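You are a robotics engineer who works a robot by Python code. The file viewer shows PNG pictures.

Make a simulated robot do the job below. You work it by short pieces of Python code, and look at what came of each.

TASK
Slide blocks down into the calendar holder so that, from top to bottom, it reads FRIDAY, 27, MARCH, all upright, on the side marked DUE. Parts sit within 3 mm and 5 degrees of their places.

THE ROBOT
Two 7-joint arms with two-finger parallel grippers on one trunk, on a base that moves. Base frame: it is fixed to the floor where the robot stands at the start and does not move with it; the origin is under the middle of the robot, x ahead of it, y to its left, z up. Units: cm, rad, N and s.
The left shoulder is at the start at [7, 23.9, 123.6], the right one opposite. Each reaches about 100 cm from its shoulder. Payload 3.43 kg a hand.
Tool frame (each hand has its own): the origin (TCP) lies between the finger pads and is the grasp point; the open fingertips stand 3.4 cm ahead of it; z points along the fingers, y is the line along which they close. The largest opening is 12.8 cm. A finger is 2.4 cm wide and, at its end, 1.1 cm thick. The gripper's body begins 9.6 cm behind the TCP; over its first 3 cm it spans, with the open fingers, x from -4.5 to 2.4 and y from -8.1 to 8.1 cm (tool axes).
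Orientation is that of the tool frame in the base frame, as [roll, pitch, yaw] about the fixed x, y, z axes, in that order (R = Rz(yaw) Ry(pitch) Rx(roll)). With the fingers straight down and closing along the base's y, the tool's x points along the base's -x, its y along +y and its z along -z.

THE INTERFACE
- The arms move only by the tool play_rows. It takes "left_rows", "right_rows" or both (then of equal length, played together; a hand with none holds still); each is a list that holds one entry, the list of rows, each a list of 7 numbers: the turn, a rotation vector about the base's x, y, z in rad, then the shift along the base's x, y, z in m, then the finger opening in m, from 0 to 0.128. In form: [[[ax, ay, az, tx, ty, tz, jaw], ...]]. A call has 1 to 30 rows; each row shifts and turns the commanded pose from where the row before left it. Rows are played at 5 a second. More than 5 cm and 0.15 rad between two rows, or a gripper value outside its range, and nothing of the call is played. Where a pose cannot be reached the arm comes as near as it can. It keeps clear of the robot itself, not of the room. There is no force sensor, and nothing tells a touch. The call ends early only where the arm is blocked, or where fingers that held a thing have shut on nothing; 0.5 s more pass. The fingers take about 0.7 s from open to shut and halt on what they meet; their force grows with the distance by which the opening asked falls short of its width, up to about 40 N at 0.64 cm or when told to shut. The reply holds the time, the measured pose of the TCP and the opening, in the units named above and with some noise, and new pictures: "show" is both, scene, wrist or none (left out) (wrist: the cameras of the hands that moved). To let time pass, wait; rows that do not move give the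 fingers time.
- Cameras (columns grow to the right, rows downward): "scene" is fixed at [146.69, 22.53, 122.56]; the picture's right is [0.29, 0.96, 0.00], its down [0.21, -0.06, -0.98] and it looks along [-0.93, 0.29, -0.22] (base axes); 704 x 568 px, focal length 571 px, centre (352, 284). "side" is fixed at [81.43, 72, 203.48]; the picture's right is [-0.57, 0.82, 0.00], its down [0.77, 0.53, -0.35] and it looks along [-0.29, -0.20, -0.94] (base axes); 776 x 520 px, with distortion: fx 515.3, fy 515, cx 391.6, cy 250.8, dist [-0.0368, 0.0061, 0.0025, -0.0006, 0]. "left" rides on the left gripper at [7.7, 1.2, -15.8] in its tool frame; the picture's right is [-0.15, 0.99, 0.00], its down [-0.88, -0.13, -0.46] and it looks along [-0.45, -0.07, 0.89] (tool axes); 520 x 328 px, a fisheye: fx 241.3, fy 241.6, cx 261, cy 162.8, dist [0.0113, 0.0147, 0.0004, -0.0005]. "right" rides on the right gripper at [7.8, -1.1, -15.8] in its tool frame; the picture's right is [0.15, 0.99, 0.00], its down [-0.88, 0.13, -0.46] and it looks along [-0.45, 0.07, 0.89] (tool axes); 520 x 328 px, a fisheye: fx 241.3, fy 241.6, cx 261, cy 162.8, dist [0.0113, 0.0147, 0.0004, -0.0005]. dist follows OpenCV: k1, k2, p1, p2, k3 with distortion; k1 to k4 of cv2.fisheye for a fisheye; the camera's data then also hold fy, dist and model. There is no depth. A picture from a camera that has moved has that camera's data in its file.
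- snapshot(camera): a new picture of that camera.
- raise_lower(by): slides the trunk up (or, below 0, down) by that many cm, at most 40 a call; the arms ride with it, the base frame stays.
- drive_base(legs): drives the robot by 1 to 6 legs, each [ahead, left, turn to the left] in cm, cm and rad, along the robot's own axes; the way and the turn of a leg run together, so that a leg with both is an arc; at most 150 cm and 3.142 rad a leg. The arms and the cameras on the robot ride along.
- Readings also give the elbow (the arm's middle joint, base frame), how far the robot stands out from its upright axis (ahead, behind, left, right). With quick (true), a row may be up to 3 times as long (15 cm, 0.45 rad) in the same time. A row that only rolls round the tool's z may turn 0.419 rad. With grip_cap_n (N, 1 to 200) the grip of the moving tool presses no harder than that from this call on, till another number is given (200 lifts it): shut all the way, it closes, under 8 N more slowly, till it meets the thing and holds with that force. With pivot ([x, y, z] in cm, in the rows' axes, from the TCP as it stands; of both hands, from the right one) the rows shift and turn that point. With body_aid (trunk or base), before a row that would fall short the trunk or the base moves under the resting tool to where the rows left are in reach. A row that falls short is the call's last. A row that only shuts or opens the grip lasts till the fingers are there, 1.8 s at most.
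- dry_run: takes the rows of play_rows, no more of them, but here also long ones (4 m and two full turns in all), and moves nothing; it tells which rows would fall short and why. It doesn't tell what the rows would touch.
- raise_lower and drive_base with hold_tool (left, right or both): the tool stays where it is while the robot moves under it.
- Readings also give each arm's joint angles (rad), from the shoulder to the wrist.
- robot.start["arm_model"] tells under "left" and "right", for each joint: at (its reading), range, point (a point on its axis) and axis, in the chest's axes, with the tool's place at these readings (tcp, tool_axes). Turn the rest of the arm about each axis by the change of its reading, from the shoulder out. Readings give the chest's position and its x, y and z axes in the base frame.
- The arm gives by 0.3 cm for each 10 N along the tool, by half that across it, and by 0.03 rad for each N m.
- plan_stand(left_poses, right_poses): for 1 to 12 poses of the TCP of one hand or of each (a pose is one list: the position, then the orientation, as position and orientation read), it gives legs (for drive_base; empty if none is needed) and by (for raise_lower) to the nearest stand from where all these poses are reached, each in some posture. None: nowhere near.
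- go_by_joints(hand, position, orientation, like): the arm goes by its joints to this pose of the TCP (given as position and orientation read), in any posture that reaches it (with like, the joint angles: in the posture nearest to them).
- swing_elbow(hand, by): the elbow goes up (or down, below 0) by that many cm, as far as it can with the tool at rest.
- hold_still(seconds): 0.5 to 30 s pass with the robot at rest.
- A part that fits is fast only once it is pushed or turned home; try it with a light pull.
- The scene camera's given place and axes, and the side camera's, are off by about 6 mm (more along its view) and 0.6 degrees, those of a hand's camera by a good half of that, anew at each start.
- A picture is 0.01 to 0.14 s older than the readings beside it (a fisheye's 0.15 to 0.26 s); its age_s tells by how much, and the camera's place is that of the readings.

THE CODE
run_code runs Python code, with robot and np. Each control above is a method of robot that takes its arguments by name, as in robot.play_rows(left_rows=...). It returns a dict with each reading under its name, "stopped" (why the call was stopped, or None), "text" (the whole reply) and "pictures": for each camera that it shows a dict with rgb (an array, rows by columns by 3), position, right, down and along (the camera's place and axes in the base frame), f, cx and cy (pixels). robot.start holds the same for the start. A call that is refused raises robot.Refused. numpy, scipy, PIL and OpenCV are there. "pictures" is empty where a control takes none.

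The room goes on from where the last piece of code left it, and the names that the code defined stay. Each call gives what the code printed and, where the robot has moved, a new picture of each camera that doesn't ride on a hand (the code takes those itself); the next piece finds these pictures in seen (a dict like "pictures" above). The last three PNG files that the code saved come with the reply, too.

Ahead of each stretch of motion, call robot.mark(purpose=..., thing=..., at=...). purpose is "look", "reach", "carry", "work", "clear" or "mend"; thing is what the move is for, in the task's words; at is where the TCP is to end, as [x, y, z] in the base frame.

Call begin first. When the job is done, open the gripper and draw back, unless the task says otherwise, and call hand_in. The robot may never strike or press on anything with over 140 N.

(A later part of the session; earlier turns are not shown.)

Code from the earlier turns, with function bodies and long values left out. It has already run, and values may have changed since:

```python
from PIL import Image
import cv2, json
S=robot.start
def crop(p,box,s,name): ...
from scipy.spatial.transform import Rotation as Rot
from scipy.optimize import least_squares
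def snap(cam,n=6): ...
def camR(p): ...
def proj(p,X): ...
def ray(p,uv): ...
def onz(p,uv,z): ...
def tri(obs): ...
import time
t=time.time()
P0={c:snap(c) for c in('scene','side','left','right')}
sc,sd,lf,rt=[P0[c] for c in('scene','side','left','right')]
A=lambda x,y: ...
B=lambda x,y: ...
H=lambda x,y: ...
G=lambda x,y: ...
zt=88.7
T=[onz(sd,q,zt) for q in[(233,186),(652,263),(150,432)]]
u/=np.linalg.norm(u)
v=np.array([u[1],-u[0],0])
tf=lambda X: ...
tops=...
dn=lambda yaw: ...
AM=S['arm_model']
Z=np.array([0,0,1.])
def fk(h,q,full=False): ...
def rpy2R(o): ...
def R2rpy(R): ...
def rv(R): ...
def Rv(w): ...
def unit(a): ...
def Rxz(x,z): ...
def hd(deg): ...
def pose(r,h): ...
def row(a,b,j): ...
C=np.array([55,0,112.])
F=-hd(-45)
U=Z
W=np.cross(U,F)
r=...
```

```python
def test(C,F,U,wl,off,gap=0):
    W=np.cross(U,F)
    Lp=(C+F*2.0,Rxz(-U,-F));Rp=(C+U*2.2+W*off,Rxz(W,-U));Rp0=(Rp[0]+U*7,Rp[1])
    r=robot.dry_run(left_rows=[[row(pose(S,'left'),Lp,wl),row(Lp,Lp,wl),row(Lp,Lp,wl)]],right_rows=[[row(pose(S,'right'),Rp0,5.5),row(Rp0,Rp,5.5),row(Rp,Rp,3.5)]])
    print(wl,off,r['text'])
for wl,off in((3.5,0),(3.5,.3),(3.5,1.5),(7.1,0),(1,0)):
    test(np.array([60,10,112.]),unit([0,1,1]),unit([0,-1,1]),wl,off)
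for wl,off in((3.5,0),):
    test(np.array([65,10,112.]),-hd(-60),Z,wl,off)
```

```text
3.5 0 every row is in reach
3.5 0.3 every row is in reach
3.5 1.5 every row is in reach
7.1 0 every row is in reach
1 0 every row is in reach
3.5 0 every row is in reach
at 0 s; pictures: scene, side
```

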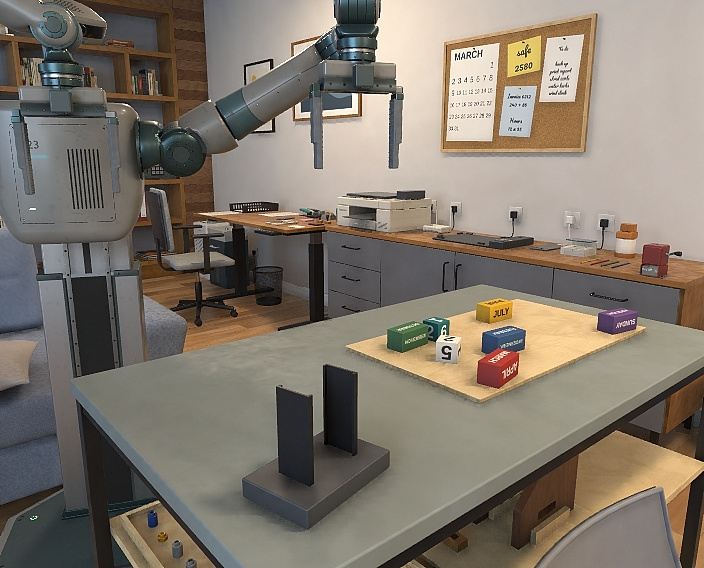

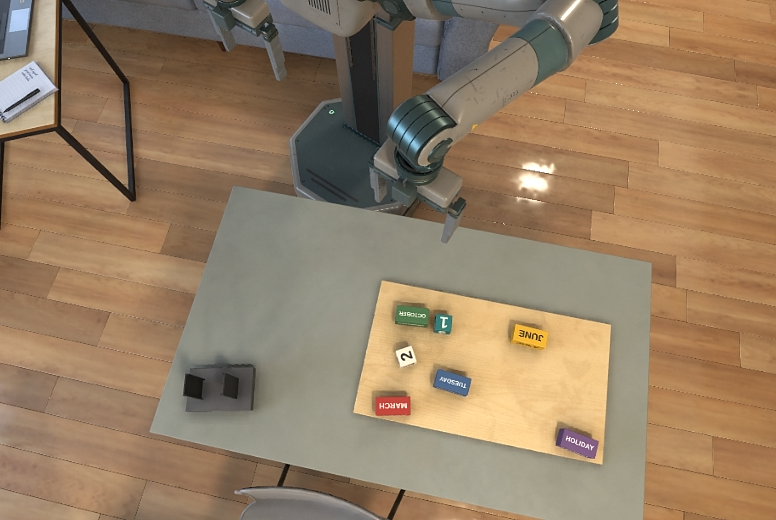

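```python
print(tri([(sd,(270+100/4,752/4)),(rt,(180+180/4,168/4)),(lf,(127,51))]))
print(tri([(sd,(270+80/4,555/4)),(rt,(180+62/4,20/4)),(lf,(95,22)),(sc,(48/4,330+748/4))]))
print(tri([(rt,(180+382/4,192/4)),(lf,(176,40))]))
print('leg foot',tf(onz(rt,(180+307/4,378/4),0)),tf(onz(rt,(180+940/4,258/4),0)))
def Rz(a): return Rv([0,0,a])
def ik(h,P,M,q0,ch,it=60):
    # P,M world; ch=(pos,R)
    Pc=ch[1].T@(P-ch[0]);Mc=ch[1].T@M;q=np.array(q0,float);rg=np.array(AM[h]['range']);mid=rg.mean(1);hw=(rg[:,1]-rg[:,0])/2
    for i in range(it):
        p,m,pts,axs=fk(h,q,True)
        e=np.r_[(Pc-p)/30,cv2.Rodrigues(Mc@m.T)[0].ravel()]
        if np.linalg.norm(e)<1e-3 and i>1:break
        J=np.vstack([np.cross(axs,p-pts).T/30,axs.T]);Ji=J.T@np.linalg.inv(J@J.T+1e-4*np.eye(6))
        dq=Ji@e+(np.eye(7)-Ji@J)@(-0.1*((q-mid)/hw)**7)
        q=np.clip(q+dq/max(1,np.abs(dq).max()/.3),rg[:,0],rg[:,1])
    return q,np.linalg.norm(e)
def follow(h,a,b,q,ch,n=12):
    w=rv(b[1]@a[1].T);tr=0;em=0;rg=np.array(AM[h]['range']);mg=9;m6=9
    for s in np.linspace(0,1,n+1)[1:]:
        q2,e=ik(h,a[0]+(b[0]-a[0])*s,Rv(w*s)@a[1],q,ch,25);tr+=np.linalg.norm(q2-q);q=q2;em=max(em,e);mg=min(mg,(q-rg[:,0]).min(),(rg[:,1]-q).min());m6=min(m6,abs(q[5]))
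    return q,tr,em,mg,m6
def wf(vv,uu,z=0): X=T[0]+v*vv+u*uu;X[2]=z;return X
TH=np.arctan2(v[1],v[0])
dl=np.radians(13);ch=(wf(-34.5,42,123.56),Rz(TH+dl));print(ch[0],TH+dl)
def wpose(h,q,ch): p,m=fk(h,q);return ch[0]+ch[1]@p,ch[1]@m
ql=np.array(AM['left']['at']);qr=np.array(AM['right']['at'])
n=hd(36);a_=np.cross(Z,n)
Hp=(np.array([93.4,35.6,106]),Rxz(-a_,-Z))
r=follow('right',wpose('right',qr,ch),Hp,qr,ch);print('holder',r);qH=r[0]
print('down',follow('right',Hp,(Hp[0]-Z*11.5,Hp[1]),qH,ch))
print('teal',follow('right',Hp,(np.array([55,67.5,93.4]),Rxz(-hd(121),-Z)),qH,ch))
def lpick(c,deg,al,d):
    al=np.radians(al);z=hd(deg)*np.sin(al)-Z*np.cos(al);return (np.array(c)-z*d,Rxz(-hd(deg),z))
picks={'red':lpick([75.5,68.3,91.3],34.5,30,2.5),'white':lpick([65.6,64.9,91.3],-39.5,0,2.0),'purple':lpick([60.3,103.5,91.3],15,45,2.6)}
qP={}
for k,p in picks.items():
    r=follow('left',wpose('left',ql,ch),p,ql,ch);print(k,r);qP[k]=r[0]
```

```text
(array([ 26.748, -11.518,  24.328]), [array([-1. ,  1.1]), array([ 0.9, -0.6]), array([-0.7, -0.3])])
(array([ 12.751, -19.091,  39.901]), [array([ 4. , -6.9]), array([ 9.7, -1.4]), array([-4.4,  7. ]), array([-5. ,  8.2])])
(array([27.068, 11.255, 10.218]), [array([-0.3,  0.8]), array([ 0. , -0.8])])
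leg foot [-0.233  0.536] [  0.454 100.442]
[  6.131  30.396 123.56 ] 0.6298251712014894
holder (array([ 1.651,  0.748, -1.553,  0.958, -1.566,  1.667, -3.002]), np.float64(3.235195243363792), np.float64(1.4984243889442943), np.float64(0.0), np.float64(1.1131307713937624))
down (array([ 1.501,  0.75 , -1.603,  0.96 , -1.569,  1.48 , -3.002]), np.float64(0.2502545431778771), np.float64(1.4980030297511764), np.float64(0.0), np.float64(1.47959270650878))
teal (array([ 1.559,  0.207, -1.738,  1.503, -1.569,  1.403, -3.002]), np.float64(1.084703373101429), np.float64(1.3595401080723226), np.float64(0.0), np.float64(1.4031815835152048))
red (array([-1.152,  2.566,  1.019,  1.623,  1.141, -0.988,  1.803]), np.float64(2.7147473919628458), np.float64(1.412388127388773), np.float64(0.0), np.float64(0.9260773001206584))
white (array([-1.152,  2.566,  1.036,  1.484,  1.887, -1.039, -0.06 ]), np.float64(1.9198751076186524), np.float64(1.188270636526589), np.float64(0.0), np.float64(1.0391324100908976))
purple (array([-1.152,  2.566,  0.56 ,  1.341,  1.178, -0.085,  1.036]), np.float64(2.5740035867629882), np.float64(0.4537554777536669), np.float64(0.0), np.float64(0.08476921979105917))
at 0 s; pictures: none, as the robot has not moved
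```

```python
Hp=(np.array([93.4,35.6,106]),Rxz(a_,-Z))
r=follow('right',wpose('right',qr,ch),Hp,qr,ch);print('holder',r);qH=r[0]
print('down',follow('right',Hp,(Hp[0]-Z*11.5,Hp[1]),qH,ch))
print('teal',follow('right',Hp,(np.array([55,67.5,93.4]),Rxz(hd(121),-Z)),qH,ch))
FL=np.diag([-1,-1,1.])
rng=np.random.default_rng(0)
for k,p in picks.items():
  for fl in(0,1):
    M=p[1]@FL if fl else p[1]
    for q0 in([1.6,.6,1.5,1,1.5,1.3,0],[1.6,.6,1.5,1,-1.5,-1.3,0],[1.6,.6,-1.5,1,1.5,-1.3,0],[1.6,.6,-1.5,1,-1.5,1.3,0]):
        q,e=ik('left',p[0],M,q0,ch,200)
        if e<.01:print(k,fl,q)
```

```text
holder (array([ 1.909,  0.689, -2.184,  0.958, -1.13 ,  1.418, -1.415]), np.float64(1.9502082740063096), np.float64(0.0009355372288693128), np.float64(0.2792364658800559), np.float64(1.0610414759373528))
down (array([ 1.65 ,  0.727, -1.956,  0.96 , -1.328,  1.339, -1.376]), np.float64(0.41475669294722417), np.float64(0.00012339408720910195), np.float64(0.41039844552906635), np.float64(1.3389049452298014))
teal (array([ 1.71 ,  0.164, -1.971,  1.504, -1.396,  1.21 , -0.202]), np.float64(1.6502463519724997), np.float64(0.0003740123565531706), np.float64(0.40185184931504203), np.float64(1.2104355890539362))
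red 0 [ 1.45  -0.023 -1.656  1.129  1.001 -1.247  1.248]
red 0 [ 1.567 -0.046 -1.875  1.129 -1.965  1.113 -1.818]
red 1 [ 1.566 -0.046 -1.871  1.128  1.174 -1.115 -1.82 ]
red 1 [ 1.49  -0.028 -1.729  1.13  -2.082  1.203  1.276]
white 0 [ 1.494  0.004 -1.639  1.067  1.54  -1.474 -0.252]
white 0 [ 1.476  0.005 -1.603  1.068 -1.634  1.496  2.889]
white 1 [ 1.422  0.003 -1.495  1.067  1.408 -1.564  2.881]
white 1 [ 1.513  0.003 -1.677  1.069 -1.567  1.449 -0.251]
purple 0 [ 1.618 -0.341  2.082  1.295  2.272  1.043  1.431]
purple 0 [ 1.426 -0.401  1.71   1.295 -0.685 -1.21  -1.524]
purple 0 [ 1.306  0.716 -1.487  1.294  1.164 -0.671  0.343]
purple 0 [ 0.818  0.39  -0.343  1.295 -2.459  1.212  2.995]
purple 1 [ 1.493 -0.389  1.836  1.295  2.392  1.157 -1.588]
purple 1 [ 1.608 -0.346  2.062  1.294 -0.861 -1.052  1.441]
purple 1 [ 1.59   0.675 -2.025  1.294  1.327 -0.407 -2.626]
purple 1 [ 1.338  0.718 -1.546  1.294 -1.959  0.643  0.362]
at 0 s; pictures: none, as the robot has not moved
```

```python
def Bm(F,U): return np.array([np.cross(U,F),U,F]).T   # columns W,U,F
blk={'red':(np.array([75.5,68.3,91.3]),Bm(Z,hd(34.5))),'white':(np.array([65.6,64.9,91.3]),Bm(Z,hd(-39.5))),'purple':(np.array([60.3,103.5,91.3]),Bm(-hd(15),-Z))}
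def mul(a,b): return (a[0]+a[1]@b[0],a[1]@b[1])
def inv(a): return (-a[1].T@a[0],a[1].T)
GR=(np.array([0,2.2,0]),Rxz(np.array([-1.,0,0]),np.array([0,-1.,0])))
qP={'red':[1.45,-0.023,-1.656,1.129,1.001,-1.247,1.248],'white':[1.494,0.004,-1.639,1.067,1.54,-1.474,-0.252],'purple':[1.306,0.716,-1.487,1.294,1.164,-0.671,0.343]}
HO={}
for k in blk:
    GL=mul(inv(blk[k]),picks[k]);q0=np.r_[qP[k],qH]
    rg=np.r_[AM['left']['range'],AM['right']['range']]
    def res(x):
        bl=mul(fk('left',x[:7]),inv(GL));br=mul(fk('right',x[7:]),inv(GR))
        pl=fk('left',x[:7],True)[2];pr=fk('right',x[7:],True)[2]
        w=np.array([1.5,1.5,1,1.2,.7,.7,.5]*2)
        return np.r_[(bl[0]-br[0]),30*rv(bl[1]@br[1].T),w*(x-q0),5*np.maximum(0,rg[:,0]+.3-x),5*np.maximum(0,x-rg[:,1]+.3),.3*max(0,-14-bl[0][2]),.3*np.maximum(0,-12-np.r_[pl[3:,2],pr[3:,2]]),3*max(0,x[5]+.4),3*max(0,.4-x[12])]
    out=[]
    for i in range(8):
        s=least_squares(res,q0+rng.normal(0,.1 if i==0 else .6,14),max_nfev=60);out.append((s.cost,s.x))
    out.sort(key=lambda t:t[0]);last=-1
    for c,x in out:
        if c-last<.05 or c>out[0][0]+1.5:continue
        last=c
        b=mul(fk('left',x[:7]),inv(GL));print(k,round(c,2),x[:7],x[7:],'\n   pos',b[0],'zL',fk('left',x[:7])[1][:,2],'xL',fk('left',x[:7])[1][:,0],'zR',fk('right',x[7:])[1][:,2],'xR',fk('right',x[7:])[1][:,0])
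        HO.setdefault(k,b)
```

```text
red 0.55 [ 1.491 -0.104 -1.555  1.45   0.44  -0.644  0.796] [ 1.867  0.812 -2.093  0.841 -0.367  1.707 -0.651] 
   pos [ 66.645 -38.313 -10.428] zL [ 0.536 -0.794 -0.287] xL [ 0.124  0.411 -0.903] zR [-0.16   0.753 -0.639] xR [0.835 0.448 0.319]
white 0.42 [ 1.556 -0.077 -1.431  1.126  1.374 -0.854 -0.167] [ 1.847  0.705 -2.07   0.931 -0.42   1.393 -0.345] 
   pos [ 73.532 -29.562 -13.155] zL [ 0.359 -0.656 -0.664] xL [-0.013  0.707 -0.707] zR [-0.013  0.707 -0.707] xR [0.933 0.262 0.245]
purple 0.9 [ 1.36   0.435 -1.07   1.417  1.846 -0.369  1.471] [ 1.855  0.522 -1.772  1.02  -0.237  0.914 -0.942] 
   pos [81.253 -6.325  5.896] zL [ 0.479 -0.877  0.046] xL [-0.817 -0.425  0.39 ] zR [ 0.239  0.921 -0.309] xR [0.322 0.225 0.919]
purple 1.6 [ 1.394  0.342 -1.592  1.826  0.098 -0.375 -1.657] [ 1.82   0.584 -2.09   0.962 -0.296  1.697 -0.126] 
   pos [ 64.612 -21.679 -12.436] zL [ 0.427 -0.894 -0.134] xL [ 0.199 -0.052  0.979] zR [-0.442  0.669 -0.597] xR [ 0.882  0.444 -0.155]
at 0 s; pictures: none, as the robot has not moved
```

```python
th=0.63;V=np.array([[np.sin(th),-(1-np.cos(th))],[1-np.cos(th),np.sin(th)]])/th
al=np.linalg.solve(V,[6.1,30.4]);print(al)
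robot.mark(purpose='reach',thing='MARCH block',at=[float(x) for x in wpose('left',ql,ch)[0]])
r=robot.drive_base(legs=[[float(al[0]),float(al[1]),th]]);print(r['text']);last=r
P1={c:snap(c,4) for c in('left','right')}
crop(P1['left'],(0,0,520,328),2.5,'a.png');crop(P1['right'],(0,0,520,328),2.5,'b.png')
```

```text
[15.473 27.466]
time: 2.6
left_position: [13.25, 102.81, 122.97]
left_orientation: [-3.137, -0.003, -2.503]
left_width: 12.8
left_joint angles: [-0.234, 2.101, 0.358, 1.7, 2.093, -1.583, 0.291]
left_elbow: [-17.64, 88.42, 144.95]
right_position: [31.58, 56.6, 118.81]
right_orientation: [-3.139, -0.005, -2.505]
right_width: 12.79
right_joint angles: [2.484, 0.106, -1.894, 2.084, -0.766, 1.065, -1.543]
right_elbow: [48.53, 30.37, 157.07]
trunk travel left (down, up): [-71.6, 22.4]
robot x, y, heading: [5.89, 30.8, 0.637]
stands out: [53.6, 29.9, 69.0, 33.0]
chest position: [6.12, 31.26, 123.64]
chest axes: [[0.8038, 0.5949, -0.0033], [-0.5949, 0.8038, -0.0035], [0.0006, 0.0048, 1.0]]
at 3 s; pictures: scene, side, a.png, b.png
```

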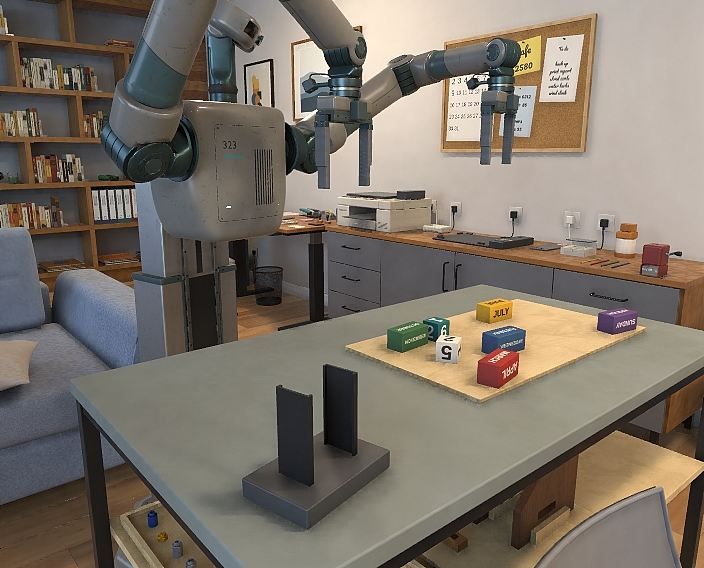

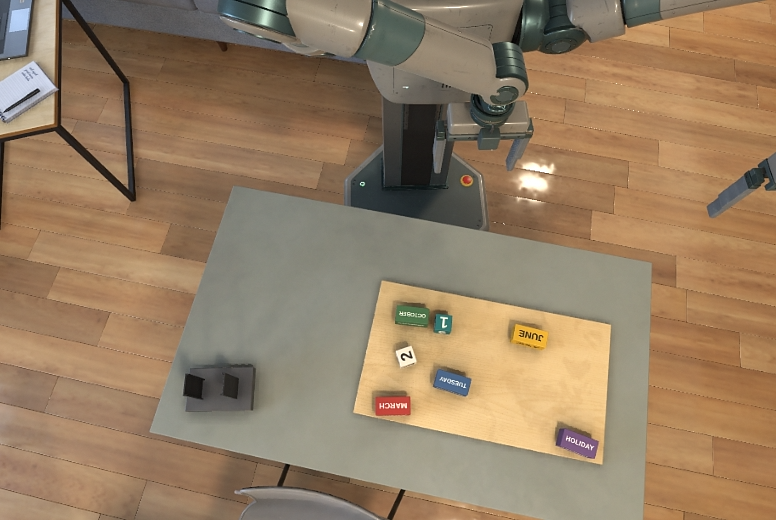

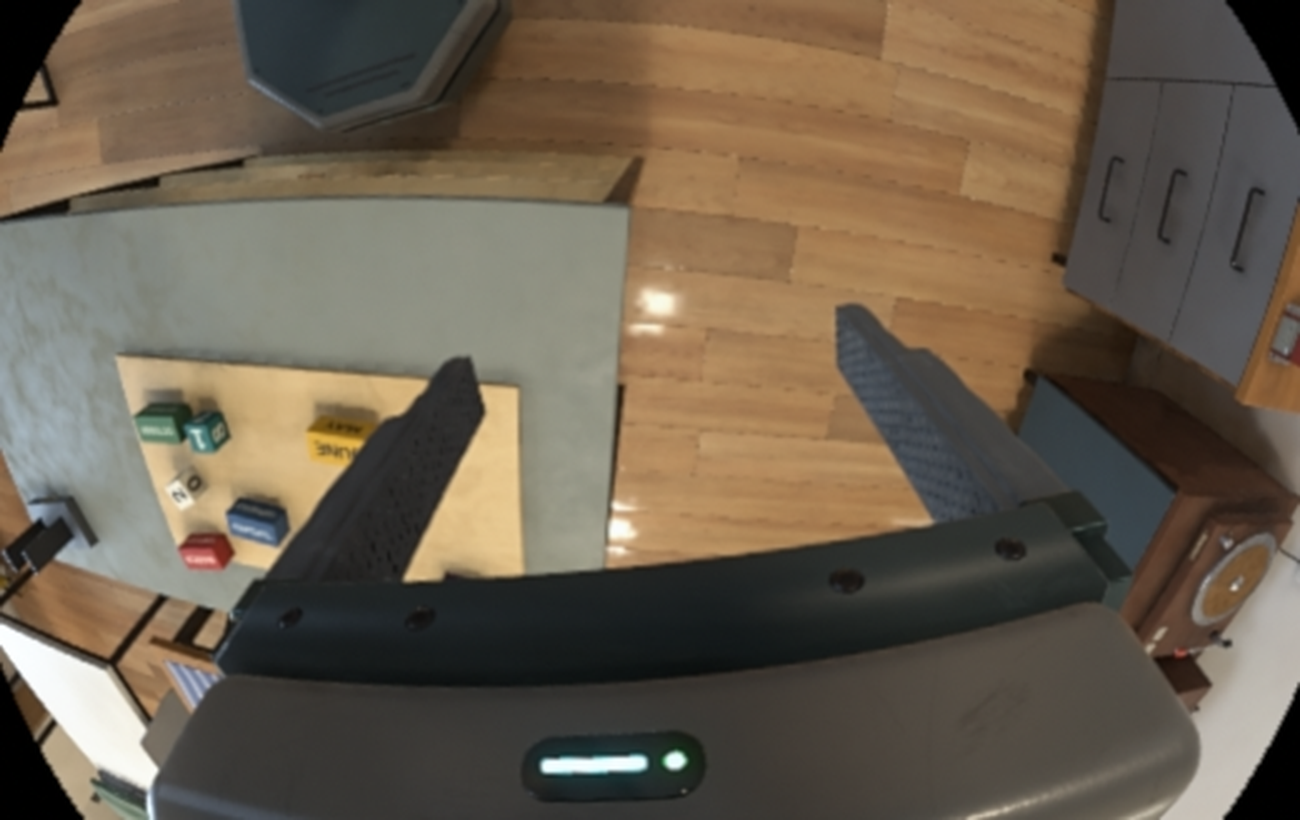

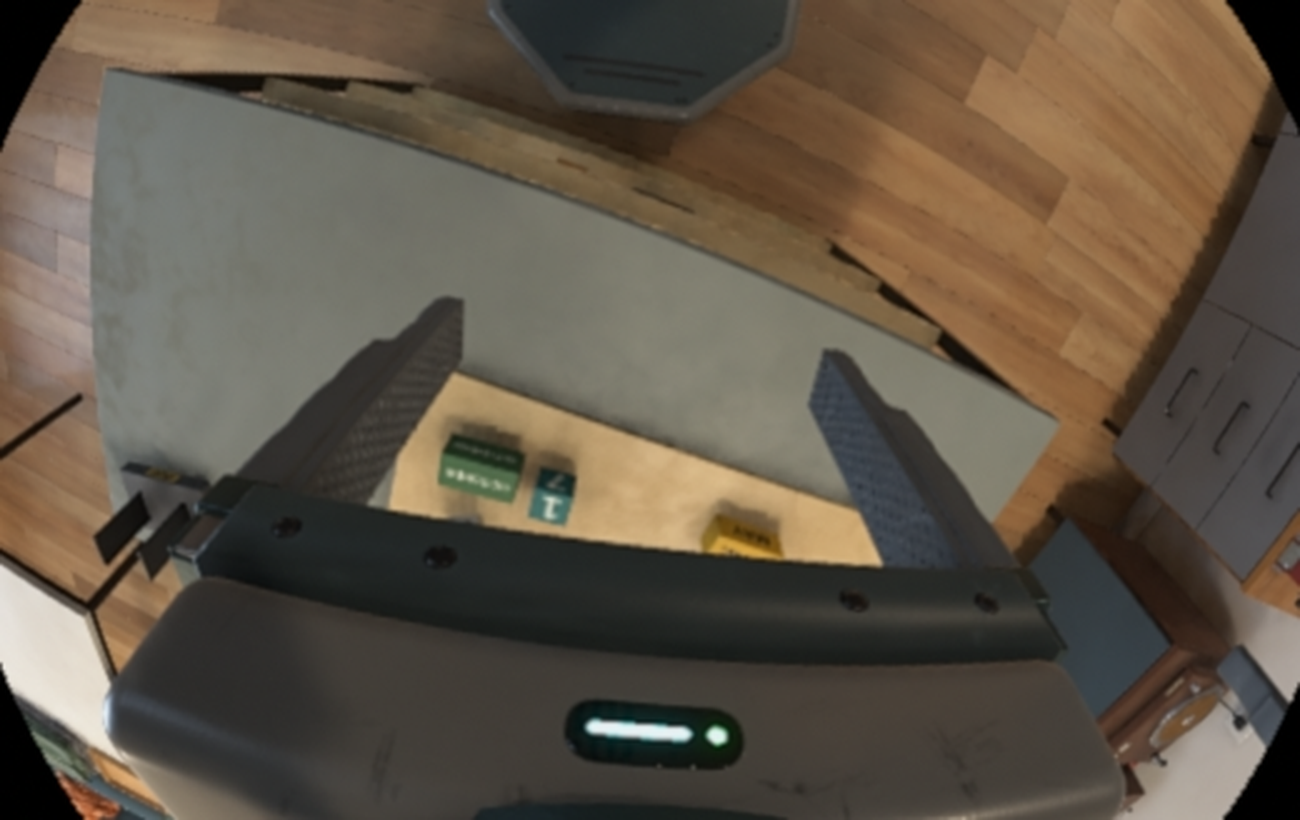

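```python
ch=(np.array(last['chest position']),np.array(last['chest axes']).T)
CH=(np.array([6.12,31.26,0]),Rz(0.637))
cw=lambda x,y,z:CH[0]+CH[1]@np.array([x,y,z],float)
cd=lambda deg:hd(deg+np.degrees(.637))
cmd={h:pose(last,h) for h in('left','right')};jaw={'left':12.8,'right':12.8}
def curve(h,wps,vs,ws,blend):
    # wps: list of (pos,R[,jaw]); dense smooth curve
    pts=[(cmd[h][0],cmd[h][1],jaw[h])]
    for w in wps: pts.append((np.array(w[0],float),w[1],w[2] if len(w)>2 else pts[-1][2]))
    D=[];qp=None
    for a,b in zip(pts[:-1],pts[1:]):
        w=rv(b[1]@a[1].T);n=max(np.linalg.norm(b[0]-a[0])/vs,np.linalg.norm(w)/ws,.1)
        s=np.linspace(0,1,int(np.ceil(n*20))+1)[:-1]
        Q=(Rot.from_rotvec(np.outer(s,w))*Rot.from_matrix(a[1])).as_quat()
        D.append(np.c_[a[0]+np.outer(s,b[0]-a[0]),Q,a[2]+s*(b[2]-a[2])])
    D=np.vstack(D+[np.r_[pts[-1][0],Rot.from_matrix(pts[-1][1]).as_quat(),pts[-1][2]]])
    for i in range(1,len(D)):
        if D[i,3:7]@D[i-1,3:7]<0:D[i,3:7]*=-1
    k=max(1,int(blend*20));D=np.vstack([np.repeat(D[:1],k-1,0),D,np.repeat(D[-1:],k-1,0)])
    return np.array([np.convolve(D[:,j],np.ones(k)/k,'valid') for j in range(8)]).T
def plan(left=None,right=None,vs=4,ws=.135,blend=2):
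    cs={h:curve(h,w,vs,ws,blend) for h,w in(('left',left),('right',right)) if w}
    n=max(int(np.ceil((len(c)-1)/20)) for c in cs.values());out={}
    for h,c in cs.items():
        t=np.linspace(0,len(c)-1,n+1);E=np.array([np.interp(t,np.arange(len(c)),c[:,j]) for j in range(8)]).T
        ps=[(e[:3],Rot.from_quat(e[3:7]).as_matrix()) for e in E]
        js=[];cur=jaw[h]
        for e in E[1:]:
            j=e[7]
            if abs(j-E[-1,7])<.35 and abs(cur-E[-1,7])>1e-6: cur=E[-1,7]
            elif abs(j-cur)>=.35: cur=j
            js.append(round(min(12.8,max(0,cur)),3))
        out[h]=([[float(x) for x in row(a,b,j)] for a,b,j in zip(ps[:-1],ps[1:],js)],ps[1:],js)
    return out,n
def status(r):
    print('t',r['time'],'stopped',r['stopped'],'chest z',r['chest position'][2])
    for h in('left','right'):
        p=pose(r,h);print(h,p[0],'err',(p[0]-cmd[h][0]).round(2),np.degrees(rv(p[1]@cmd[h][1].T)).round(2),'w',r[h+'_width'],'q',r[h+'_joint angles'],'el',r[h+'_elbow'])
def dry(**k):
    o,n=plan(**k)
    if n>30:
        idx=np.unique(np.linspace(0,n-1,30).round().astype(int));kw={}
        for h,x in o.items():
            ps=[cmd[h]]+[x[1][i] for i in idx];kw[h+'_rows']=[[[float(y) for y in row(a,b,x[2][i])] for a,b,i in zip(ps[:-1],ps[1:],idx)]]
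    else: kw={h+'_rows':[x[0]] for h,x in o.items()}
    t=robot.dry_run(**kw)['text'];return n,t
def move(cap=None,check=True,**k):
    global last
    if check:
        n,t=dry(**k)
        if 'every row' not in t: raise Exception(t)
    o,n=plan(**k)
    for i in range(0,n,30):
        kw={h+'_rows':[x[0][i:i+30]] for h,x in o.items()}
        if cap:kw['grip_cap_n']=cap
        last=robot.play_rows(**kw)
        for h,x in o.items(): cmd[h]=x[1][min(n,i+30)-1];jaw[h]=x[2][min(n,i+30)-1]
        if last['stopped']:
            print(last['text'])
            for h in o: cmd[h]=pose(last,h)
            raise Exception('stopped')
    status(last);return last
def grip(h,w,cap=None):
    global last
    kw={h+'_rows':[[[0,0,0,0,0,0,w/100]]]}
    if cap:kw['grip_cap_n']=cap
    last=robot.play_rows(**kw);jaw[h]=w;status(last)
VIEWS=[]
def keep(p,tag,r=None):
    r=r or last;p['tag']=tag;p['hands']={h:pose(r,h) for h in('left','right')};p['w']={h:r[h+'_width'] for h in('left','right')};VIEWS.append(p);return p
for c in P0: keep(P0[c],'0',S)
for c in P1: keep(P1[c],'1')
for c in('scene','side'): keep(snap(c,3),'1')
def hopose(pos,deg,tilt):
    t=np.radians(tilt);d=cd(deg);U=Z*np.cos(t)+d*np.sin(t);F=-d*np.cos(t)+Z*np.sin(t);return (pos,Bm(F,U))
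HB=hopose(cw(66,-27,108),-78,45)
back=lambda p,d:(p[0]-p[1][:,2]*d,p[1])
Rstand=back(mul(HB,GR),9)
wp=(cw(57,-31,113),Rxz(cd(105),-Z),8)
print(dry(right=[wp,Rstand,mul(HB,GR)]))
robot.mark(purpose='reach',thing='MARCH block',at=Rstand[0].tolist())
move(right=[wp])
p=keep(snap('right',4),'2');crop(p,(0,0,520,328),2.5,'a.png')
```

```text
(28, 'every row is in reach')
t 5.7 stopped None chest z 123.56
left [ 13.36 102.72 123.08] err [ 0.11 -0.09  0.11] [ 0.13  0.02 -0.17] w 12.8 q [-0.232, 2.098, 0.356, 1.698, 2.089, -1.585, 0.29] el [-17.42, 88.48, 144.93]
right [ 70.35  39.83 113.1 ] err [-0.03 -0.41  0.1 ] [-0.07 -0.24  0.25] w 7.99 q [2.253, 0.831, -2.185, 1.848, -1.168, 1.388, -0.995] el [63.91, 6.49, 141.56]
at 6 s; pictures: scene, side, a.png
```

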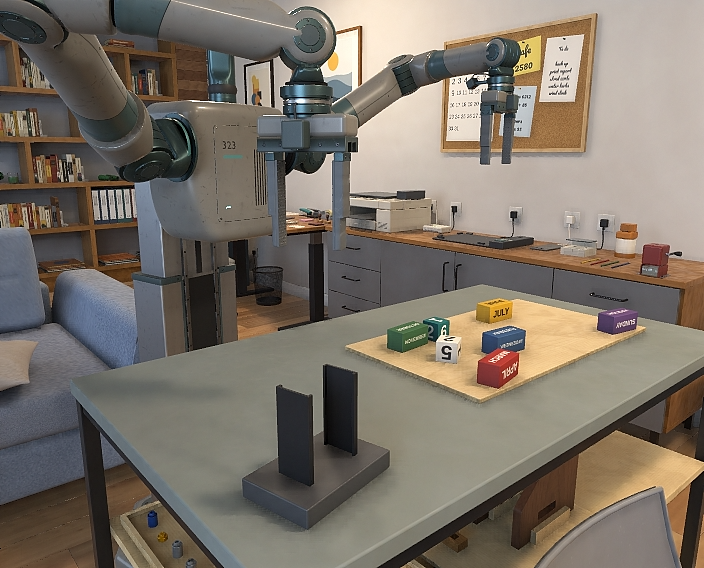

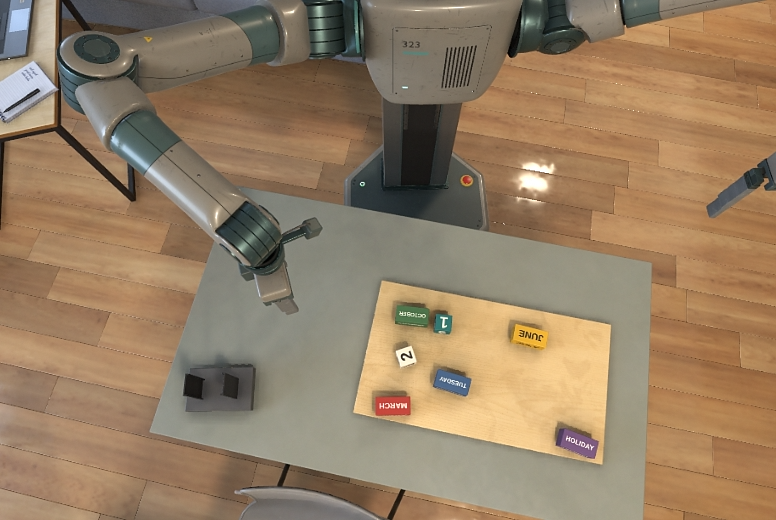

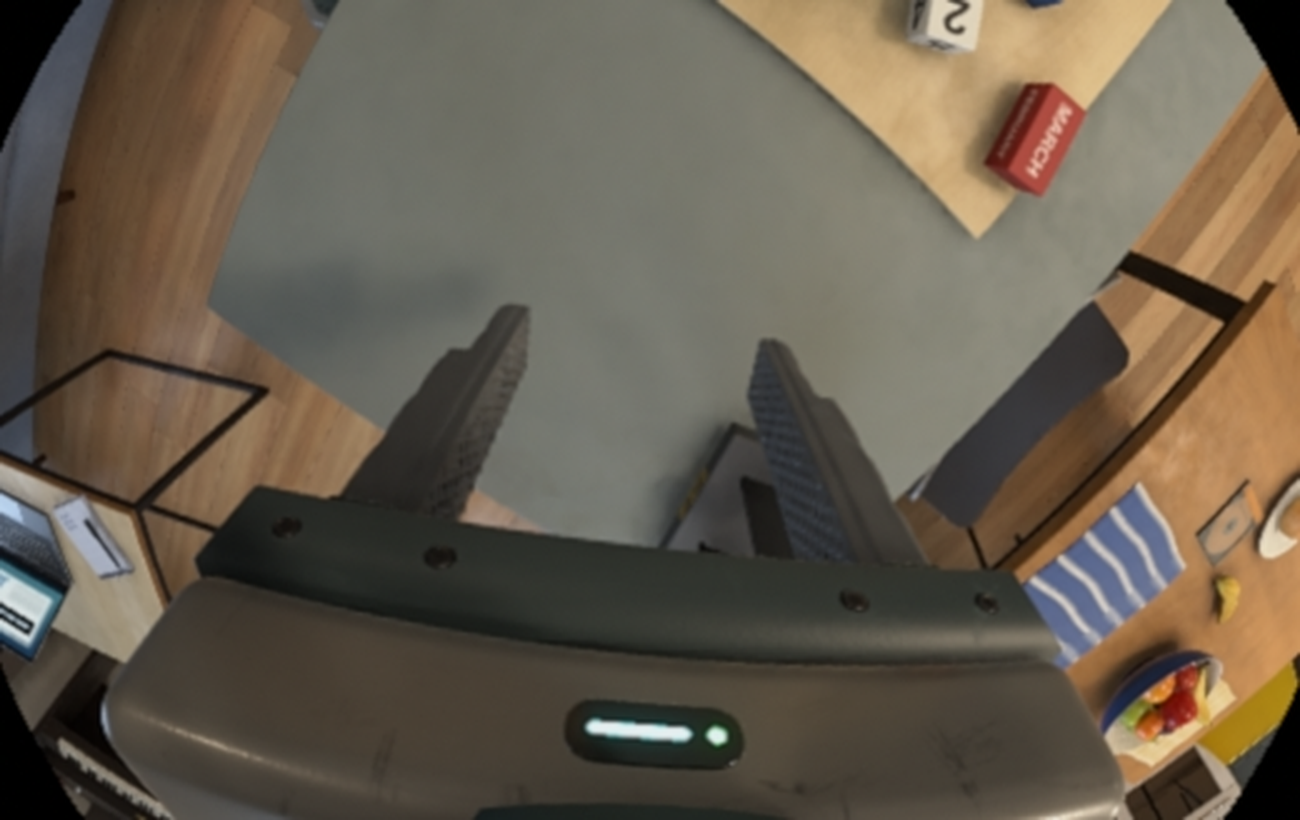

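```python
MNT={h:mul(inv(pose(S,h)),(S['pictures'][h]['position'],camR(S['pictures'][h]))) for h in('left','right')}
print(MNT)
def tcp_of(p): return mul((p['position'],camR(p)),inv(MNT[p['cam']]))
for i in range(3):
    q=snap('right',1);t=tcp_of(q);print(t[0],np.degrees(rv(t[1]@cmd['right'][1].T)))
print(tcp_of(p)[0],tcp_of(P1['right'])[0],tcp_of(P1['left'])[0])
pre=back(picks['red'],10)
robot.mark(purpose='reach',thing='MARCH block',at=pre[0].tolist())
last=robot.go_by_joints(hand='left',position=pre[0].tolist(),orientation=R2rpy(pre[1]).tolist(),like=[1.65,0.1,-1.85,1.3,1.1,-1.25,1.1])
cmd['left']=pre;status(last)
p=keep(snap('left',4),'3');crop(p,(0,0,520,328),2.5,'a.png');crop(p,(0,100,160,260),7,'b.png')
```

```text
{'left': (array([  7.908,   1.158, -15.838]), array([[-0.146, -0.881, -0.45 ],
       [ 0.989, -0.128, -0.069],
       [ 0.003, -0.455,  0.89 ]])), 'right': (array([  7.896,  -1.021, -15.901]), array([[ 0.145, -0.88 , -0.452],
       [ 0.989,  0.129,  0.067],
       [-0.001, -0.456,  0.89 ]]))}
[ 70.243  39.702 112.896] [-0.041 -0.201  0.169]
[ 70.243  39.702 112.896] [-0.041 -0.201  0.169]
[ 70.243  39.702 112.896] [-0.041 -0.201  0.169]
[ 70.243  39.702 112.896] [ 31.678  56.572 118.765] [ 13.36  102.927 123.001]
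t 13.2 stopped None chest z 123.69
left [ 70.39  64.74 102.23] err [ 0.04 -0.02  0.1 ] [ 0.08  0.03 -0.21] w 12.8 q [1.583, 0.035, -1.609, 1.412, 1.07, -1.424, 1.389] el [32.73, 78.22, 123.82]
right [ 70.36  39.65 112.97] err [-0.02 -0.59 -0.03] [-0.1  -0.07  0.25] w 7.99 q [2.255, 0.829, -2.185, 1.854, -1.168, 1.388, -0.99] el [64.0, 6.75, 141.85]
at 13 s; pictures: scene, side, a.png, b.png
```

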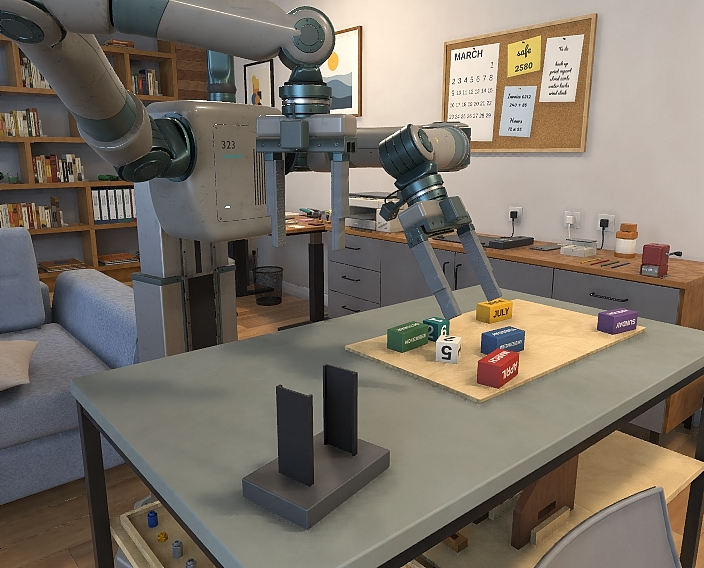

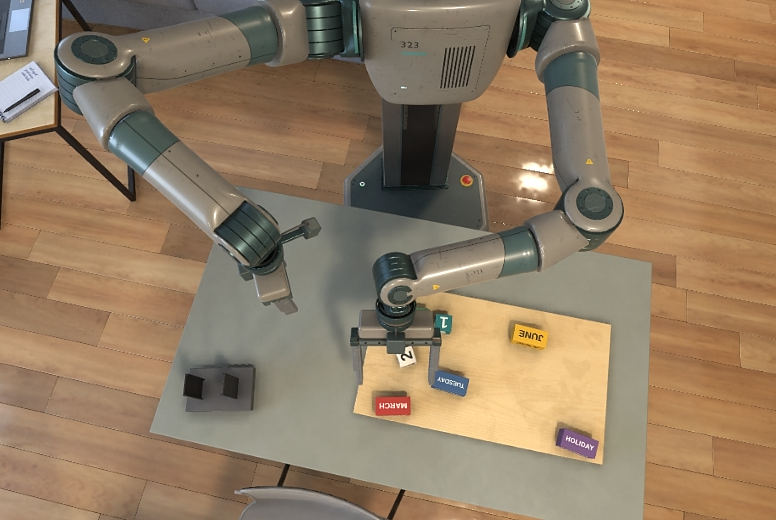

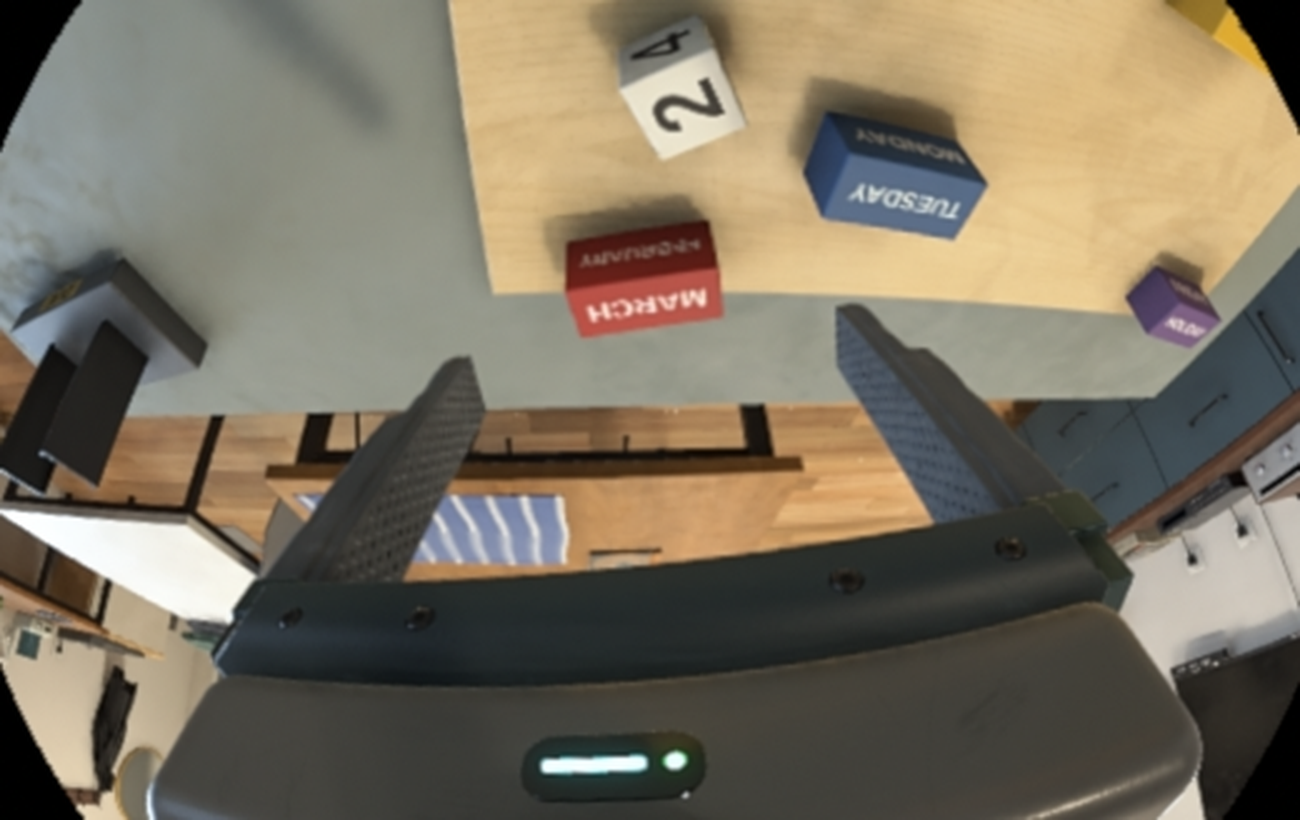

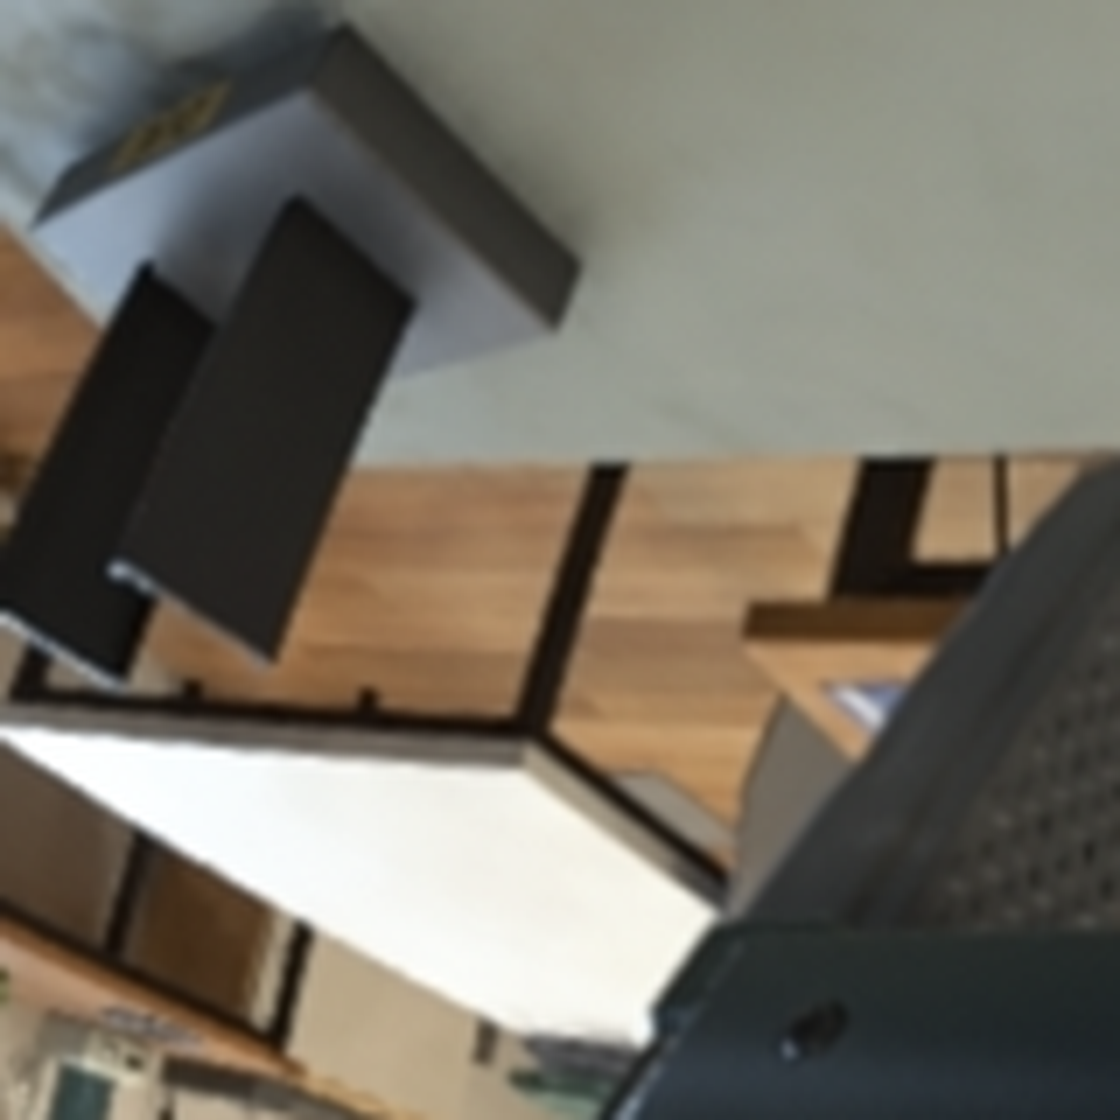

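```python
from scipy.ndimage import map_coordinates, gaussian_filter
for c in('scene','side'): keep(snap(c,3),'3')
for p in VIEWS:
    if p['cam'] in MNT: m=mul(inv(p['hands'][p['cam']]),(p['position'],camR(p)));print(p['cam'],p['tag'],m[0],np.degrees(rv(m[1]@MNT[p['cam']][1].T)))
PR={'scene':np.zeros(6),'side':np.zeros(6),'left':np.zeros(6),'right':np.zeros(6),
 'board':np.array([57.15,80.1,np.radians(23.1),29.5,52.6,89.5]),'size':np.array([3.6,7.2,3.6]),
 'holder':np.array([93.4,35.6,np.radians(36),90.65]),'hdim':np.array([8.85,13.85,1.9,4.25,7.85,9.63,.2,.55])}
for k,(x,y,a) in {'red':(75.47,68.27,34.5),'white':(65.6,64.9,50.4),'teal':(54.97,67.5,31),'green':(57.23,61,29),'blue':(64.57,75.93,18),'purple':(60.3,103.5,15),'yellow':(46.66,84.6,21.5)}.items(): PR[k]=np.array([x,y,np.radians(a)])
BL=['red','white','teal','green','blue','purple','yellow']
def half(k,P): s=P['size'];return np.array([s[2]]*3)/2 if k in('white','teal') else np.array([s[0],s[1],s[0]])/2
def boxes(P,p):
    out={};b=P['board'];out['board']=(np.array([b[0],b[1],b[5]-.3]),Rz(b[2]),np.array([b[3]/2,b[4]/2,.3]))
    for k in BL:
        if k in p.get('gone',()):continue
        h=half(k,P);out[k]=(np.array([*P[k][:2],b[5]+h[2]]),Rz(P[k][2]),h)
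    H=P[p.get('hk','holder')];R=Rz(H[2]);o=np.array([H[0],H[1],H[3]]);bw,bl,bh,pw,pl,ph,t,lip=P['hdim']
    out['hbase']=(o-Z*bh/2,R,np.array([bw,bl,bh])/2)
    for s in(1,-1):
        out['wall%d'%s]=(o+R@[0,s*(pl-t)/2,ph/2],R,np.array([pw,t,ph])/2)
        for s2 in(1,-1): out['lip%d%d'%(s,s2)]=(o+R@[s2*(pw-t)/2,s*(pl-lip)/2,ph/2],R,np.array([t,lip,ph])/2)
    for k,f in p.get('extra',{}).items(): out[k]=f(P,p)
    return out
def corr(p,P):
    d=P[p['cam']];R=camR(p);pos=p['position']+R@d[:3];R=R@cv2.Rodrigues(d[3:])[0]
    e=P.get('v_'+p['cam']+p.get('tag',''))
    if e is not None: pos=pos+e[:3];R=cv2.Rodrigues(e[3:])[0]@R
    q={k:p[k] for k in('f','cx','cy','fy','dist','model') if k in p};q.update(position=pos,right=R[:,0],down=R[:,1],along=R[:,2]);return q
EDG=[(ax,s1,s2) for ax in range(3) for s1 in(1,-1) for s2 in(1,-1)]
def hit(o,X,b,sh=0.0):
    oo=b[1].T@(o-b[0]);d=(X-o)@b[1];d[np.abs(d)<1e-9]=1e-9;h=b[2]-sh
    t1=(-h-oo)/d;t2=(h-oo)/d;tn=np.minimum(t1,t2).max(1);tx=np.maximum(t1,t2).min(1)
    return (tn<tx)&(tn<1)&(tx>0)
def handboxes(p):
    out=[]
    for h in('left','right'):
        o,R=p['hands'][h];w=p['w'][h]
        for s in(1,-1):
            out.append((o+R@[0,s*(w/2+.65),-3],R,np.array([1.5,.9,6.7])));out.append((o+R@[0,s*(w/2+1.1),-4.8],R,np.array([1.5,1.3,5.3])))
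        out.append((o+R@[-1,0,-12],R,np.array([3.8,8.6,2.8])))
        if p['cam']!=h: out.append((o+R@[0,0,-22],R,np.array([5.5,5.5,8])));out.append((o+R@[7,0,-17],R,np.array([4,3.5,3])))
    return out
def samples(p,P,step=3,only=None):
    q=corr(p,P);o=q['position'];bx=boxes(P,p);occ=handboxes(p);out=[];Hh,Ww=p['rgb'].shape[:2]
    for k,(c,R,h) in bx.items():
        if only and not any(k.startswith(x) for x in only):continue
        ol=R.T@(o-c)
        for ax,s1,s2 in EDG:
            i,j=(ax+1)%3,(ax+2)%3;v1=s1*ol[i]>h[i];v2=s2*ol[j]>h[j]
            if not(v1 or v2):continue
            e=np.zeros(3);e[i]=s1;e[j]=s2;d=np.eye(3)[ax]
            if k=='board' and e[2]!=1:continue
            uv=proj(q,[c+R@(h*(e+t*d)) for t in(-1,0,1)]);Ln=np.linalg.norm(np.diff(uv,axis=0),axis=1).sum()
            if Ln<5:continue
            m=1-min(.5,4/Ln);n=int(min(24,max(2,Ln/step)));U=e+np.outer(np.linspace(-m,m,n),d);X=c+(U*h)@R.T
            ok=np.ones(n,bool)
            for k2,b in bx.items():
                if k2!=k: ok&=~hit(o,X,b,.01)
            for b in occ: ok&=~hit(o,X,b)
            if k.startswith('wall') and ax==2 and e[1]*float(k[4:])<0: ok[:]=False
            if k.startswith('lip') and ax==2 and e[1]*(-1 if k[3]=='-' else 1)>0: ok[:]=False
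            uv=proj(q,X);ok&=(uv[:,0]>5)&(uv[:,0]<Ww-5)&(uv[:,1]>5)&(uv[:,1]<Hh-5)&((X-o)@q['along']>0)
            if p.get('model')=='fisheye': ok&=np.hypot(uv[:,0]-261,uv[:,1]-163)<270
            if ok.any():
                tg=proj(q,X+.01*R[:,ax])-uv;tg/=np.linalg.norm(tg,axis=1)[:,None]
                out.append(dict(k=k,U=U[ok],uv=uv[ok],tg=tg[ok],n=np.c_[-tg[:,1],tg[:,0]][ok],sil=not(v1 and v2),bottom=e[2]==-1,e=(ax,s1,s2)))
    return out
def measure(p,P,rad,only=None):
    if 'sm' not in p: p['sm']=gaussian_filter(p['f32'],(.5,.5,0))
    out=[];ts=np.arange(-rad-.5,rad+.51,.25)
    for s in samples(p,P,only=only):
        if s['k']=='board' and not s['sil']:continue
        pr=0
        for dt in(-1,0,1):
            xy=s['uv'][:,None]+dt*s['tg'][:,None]+ts[None,:,None]*s['n'][:,None]-.5
            pr=pr+cv2.remap(p['sm'],xy[...,0].astype(np.float32),xy[...,1].astype(np.float32),cv2.INTER_CUBIC)/3
        g=np.linalg.norm(pr[:,4:]-pr[:,:-4],axis=2);tt=ts[2:-2];gw=g*np.exp(-.5*(tt/rad)**2)
        pk=np.zeros_like(g,bool);pk[:,1:-1]=(g[:,1:-1]>=g[:,2:])&(g[:,1:-1]>g[:,:-2]);gw=gw*pk
        i=np.clip(gw.argmax(1),1,len(tt)-2);r=np.arange(len(i));a,b,c=g[r,i-1],g[r,i],g[r,i+1]
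        ok=gw.max(1)>7;off=tt[i]+.25*.5*(a-c)/(a-2*b+c-1e-9)
        if ok.any(): out.append(dict(s,U=s['U'][ok],n=s['n'][ok],obs=(s['uv']+off[:,None]*s['n'])[ok],w=(np.minimum(1,b/25)*(.6 if s['bottom'] or not s['sil'] else 1))[ok]))
    G={}
    for s in out:G.setdefault(s['k'],[]).append(s)
    return {k:{f:np.concatenate([s[f] for s in l]) for f in('U','n','obs','w')} for k,l in G.items()}
def vres(p,P,M):
    if not M:return np.zeros(0)
    bx=boxes(P,p);X=np.vstack([bx[k][0]+(m['U']*bx[k][2])@bx[k][1].T for k,m in M.items()])
    cat=lambda f:np.concatenate([m[f] for m in M.values()])
    return ((proj(corr(p,P),X)-cat('obs'))*cat('n')).sum(1)*cat('w')
PRI={'scene':(np.zeros(6),[.5,.5,.9,.008,.008,.008]),'side':(np.zeros(6),[.5,.5,.9,.008,.008,.008]),'left':(np.zeros(6),[.25,.25,.4,.005,.005,.005]),'right':(np.zeros(6),[.25,.25,.4,.005,.005,.005]),'hdim':(PR['hdim'].copy(),[.3]*6+[.03,.1])}
def addview(p):
    if p['cam'] in MNT:
        k='v_'+p['cam']+p['tag'];PR.setdefault(k,np.zeros(6));PRI[k]=(np.zeros(6),[.06]*3+[.0015]*3)
def solve(P,keys,terms,iters=4):
    # terms: list of (fun(P), set of keys it does not depend on, robust)
    for it in range(iters):
        idx=[(k,i) for k in keys for i in range(len(P[k]))];N=len(idx);Hs=np.zeros((N,N));g=np.zeros(N)
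        for f,dep,rob in terms:
            r=f(P)
            if not len(r):continue
            J=np.zeros((len(r),N))
            for c,(k,i) in enumerate(idx):
                if not dep(k):continue
                P[k][i]+=1e-5;J[:,c]=(f(P)-r)/1e-5;P[k][i]-=1e-5
            w=1/(1+(r/rob)**2);Hs+=J.T@(J*w[:,None]);g+=J.T@(w*r)
        for c,(k,i) in enumerate(idx):
            Hs[c,c]+=1e-2
            if k in PRI: s=PRI[k][1][i];Hs[c,c]+=1/s**2;g[c]+=(P[k][i]-PRI[k][0][i])/s**2
        d=-np.linalg.solve(Hs,g)
        for c,(k,i) in enumerate(idx):P[k][i]+=d[c]
    sg=np.sqrt(np.diag(np.linalg.inv(Hs)));return {k:np.array([sg[c] for c,(k2,i) in enumerate(idx) if k2==k]) for k in keys}
def depf(p): return lambda k:(k==p['cam'] or k=='v_'+p['cam']+p['tag']) or not(k in('scene','side','left','right') or k.startswith('v_'))
def fit(views,keys,rads,extra=(),only=None,sig=.8):
    for rad in rads:
        Ms=[measure(p,PR,rad,only) for p in views]
        sg=solve(PR,keys,[((lambda P,p=p,M=M:vres(p,P,M)/sig),depf(p),max(.5,rad/4)) for p,M in zip(views,Ms)]+list(extra),2)
    print([(p['cam']+p['tag'],len(r),np.median(np.abs(r)).round(2).item()) for p,M in zip(views,Ms) for r in[vres(p,PR,M)] if len(r)]);return sg
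def overlay(p,box,s,name,gain=1,pts=None):
    im=Image.fromarray((255*(p['f32']/255)**(1/gain)).astype(np.uint8)).crop(box);im=np.array(im.resize((int(im.width*s),int(im.height*s)),Image.BICUBIC))
    for e in samples(p,PR,2):
        for uv in e['uv']: cv2.circle(im,tuple(((uv-box[:2])*s).round().astype(int).tolist()),1,(0,255,0),-1)
    if pts is not None:
        for uv in proj(corr(p,PR),pts): cv2.circle(im,tuple(((uv-box[:2])*s).round().astype(int).tolist()),1,(255,0,255),-1)
    Image.fromarray(im).save(name)
for p in VIEWS:addview(p)
VV=lambda n:[p for p in VIEWS if p['cam']+p['tag']==n][-1]
use=[VV(n) for n in('scene0','side0','left0','right0','left1','right1','right2','left3')]
t=time.time();sg=fit(use,list(PR),[5,4,3,2,1.5]);print(time.time()-t)
for k in PR:print(k,PR[k],sg[k])
overlay(VV('scene0'),(220,285,660,535),3.2,'a.png');overlay(VV('left3'),(0,0,520,220),2.8,'b.png');overlay(VV('side0'),(170,270,630,480),3,'c.png')
```

```text
left 0 [  7.908   1.158 -15.838] [-0. -0.  0.]
right 0 [  7.896  -1.021 -15.901] [-0. -0.  0.]
left 1 [  7.774   1.129 -15.862] [-0.232 -0.087  0.055]
right 1 [  7.85   -1.099 -15.848] [ 0.095 -0.07  -0.17 ]
right 2 [  7.891  -1.177 -15.704] [-0.001  0.046  0.083]
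left 3 [  7.808   1.134 -15.852] [-0.223 -0.099 -0.141]
[('scene0', 757, 0.18), ('side0', 537, 0.19), ('left0', 272, 0.1), ('right0', 129, 0.2), ('left1', 222, 0.14), ('right1', 78, 0.15), ('right2', 117, 0.21), ('left3', 519, 0.15)]
3.6808643341064453
scene [-0.054  0.358 -0.565 -0.003  0.001  0.   ] [0.199 0.203 0.282 0.001 0.002 0.001]
side [ 0.174 -0.224  0.141 -0.001 -0.004  0.001] [0.309 0.356 0.25  0.003 0.003 0.002]
left [ 0.234 -0.218 -0.542  0.002 -0.008 -0.004] [0.114 0.151 0.145 0.002 0.001 0.001]
right [-0.046 -0.127 -0.333 -0.005  0.005 -0.001] [0.149 0.164 0.191 0.003 0.002 0.002]
board [57.079 80.009  0.401 29.866 52.943 88.856] [0.118 0.139 0.002 0.094 0.127 0.197]
size [3.511 7.203 3.519] [0.015 0.032 0.018]
holder [93.594 35.222  0.635 90.164] [0.148 0.13  0.003 0.197]
hdim [ 8.914 13.957  2.007  4.532  7.711  9.624  0.095  0.316] [0.044 0.059 0.038 0.03  0.044 0.039 0.019 0.031]
red [75.454 67.865  0.615] [0.118 0.131 0.007]
white [65.462 64.438  0.906] [0.106 0.122 0.012]
teal [54.812 67.154  0.495] [0.11  0.122 0.023]
green [57.163 60.555  0.482] [0.104 0.118 0.011]
blue [64.556 75.506  0.324] [0.114 0.139 0.009]
purple [ 60.199 103.409   0.231] [0.133 0.179 0.01 ]
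yellow [46.573 84.327  0.342] [0.118 0.14  0.011]
v_left0 [ 0.002 -0.005  0.017  0.     0.     0.   ] [0.056 0.054 0.055 0.001 0.001 0.001]
v_right0 [-0.009  0.024  0.029  0.002 -0.     0.001] [0.058 0.059 0.059 0.001 0.001 0.001]
v_left1 [ 0.002 -0.003  0.011 -0.    -0.    -0.   ] [0.058 0.058 0.058 0.001 0.001 0.001]
v_right1 [ 0.012 -0.031  0.008 -0.001 -0.    -0.001] [0.058 0.058 0.059 0.001 0.001 0.001]
v_right2 [ 0.01  -0.002 -0.033 -0.001  0.     0.   ] [0.058 0.058 0.058 0.001 0.001 0.001]
v_left3 [-0.015  0.019 -0.028 -0.001 -0.    -0.   ] [0.056 0.054 0.054 0.001 0.001 0.001]
at 13 s; pictures: a.png, b.png, c.png
```

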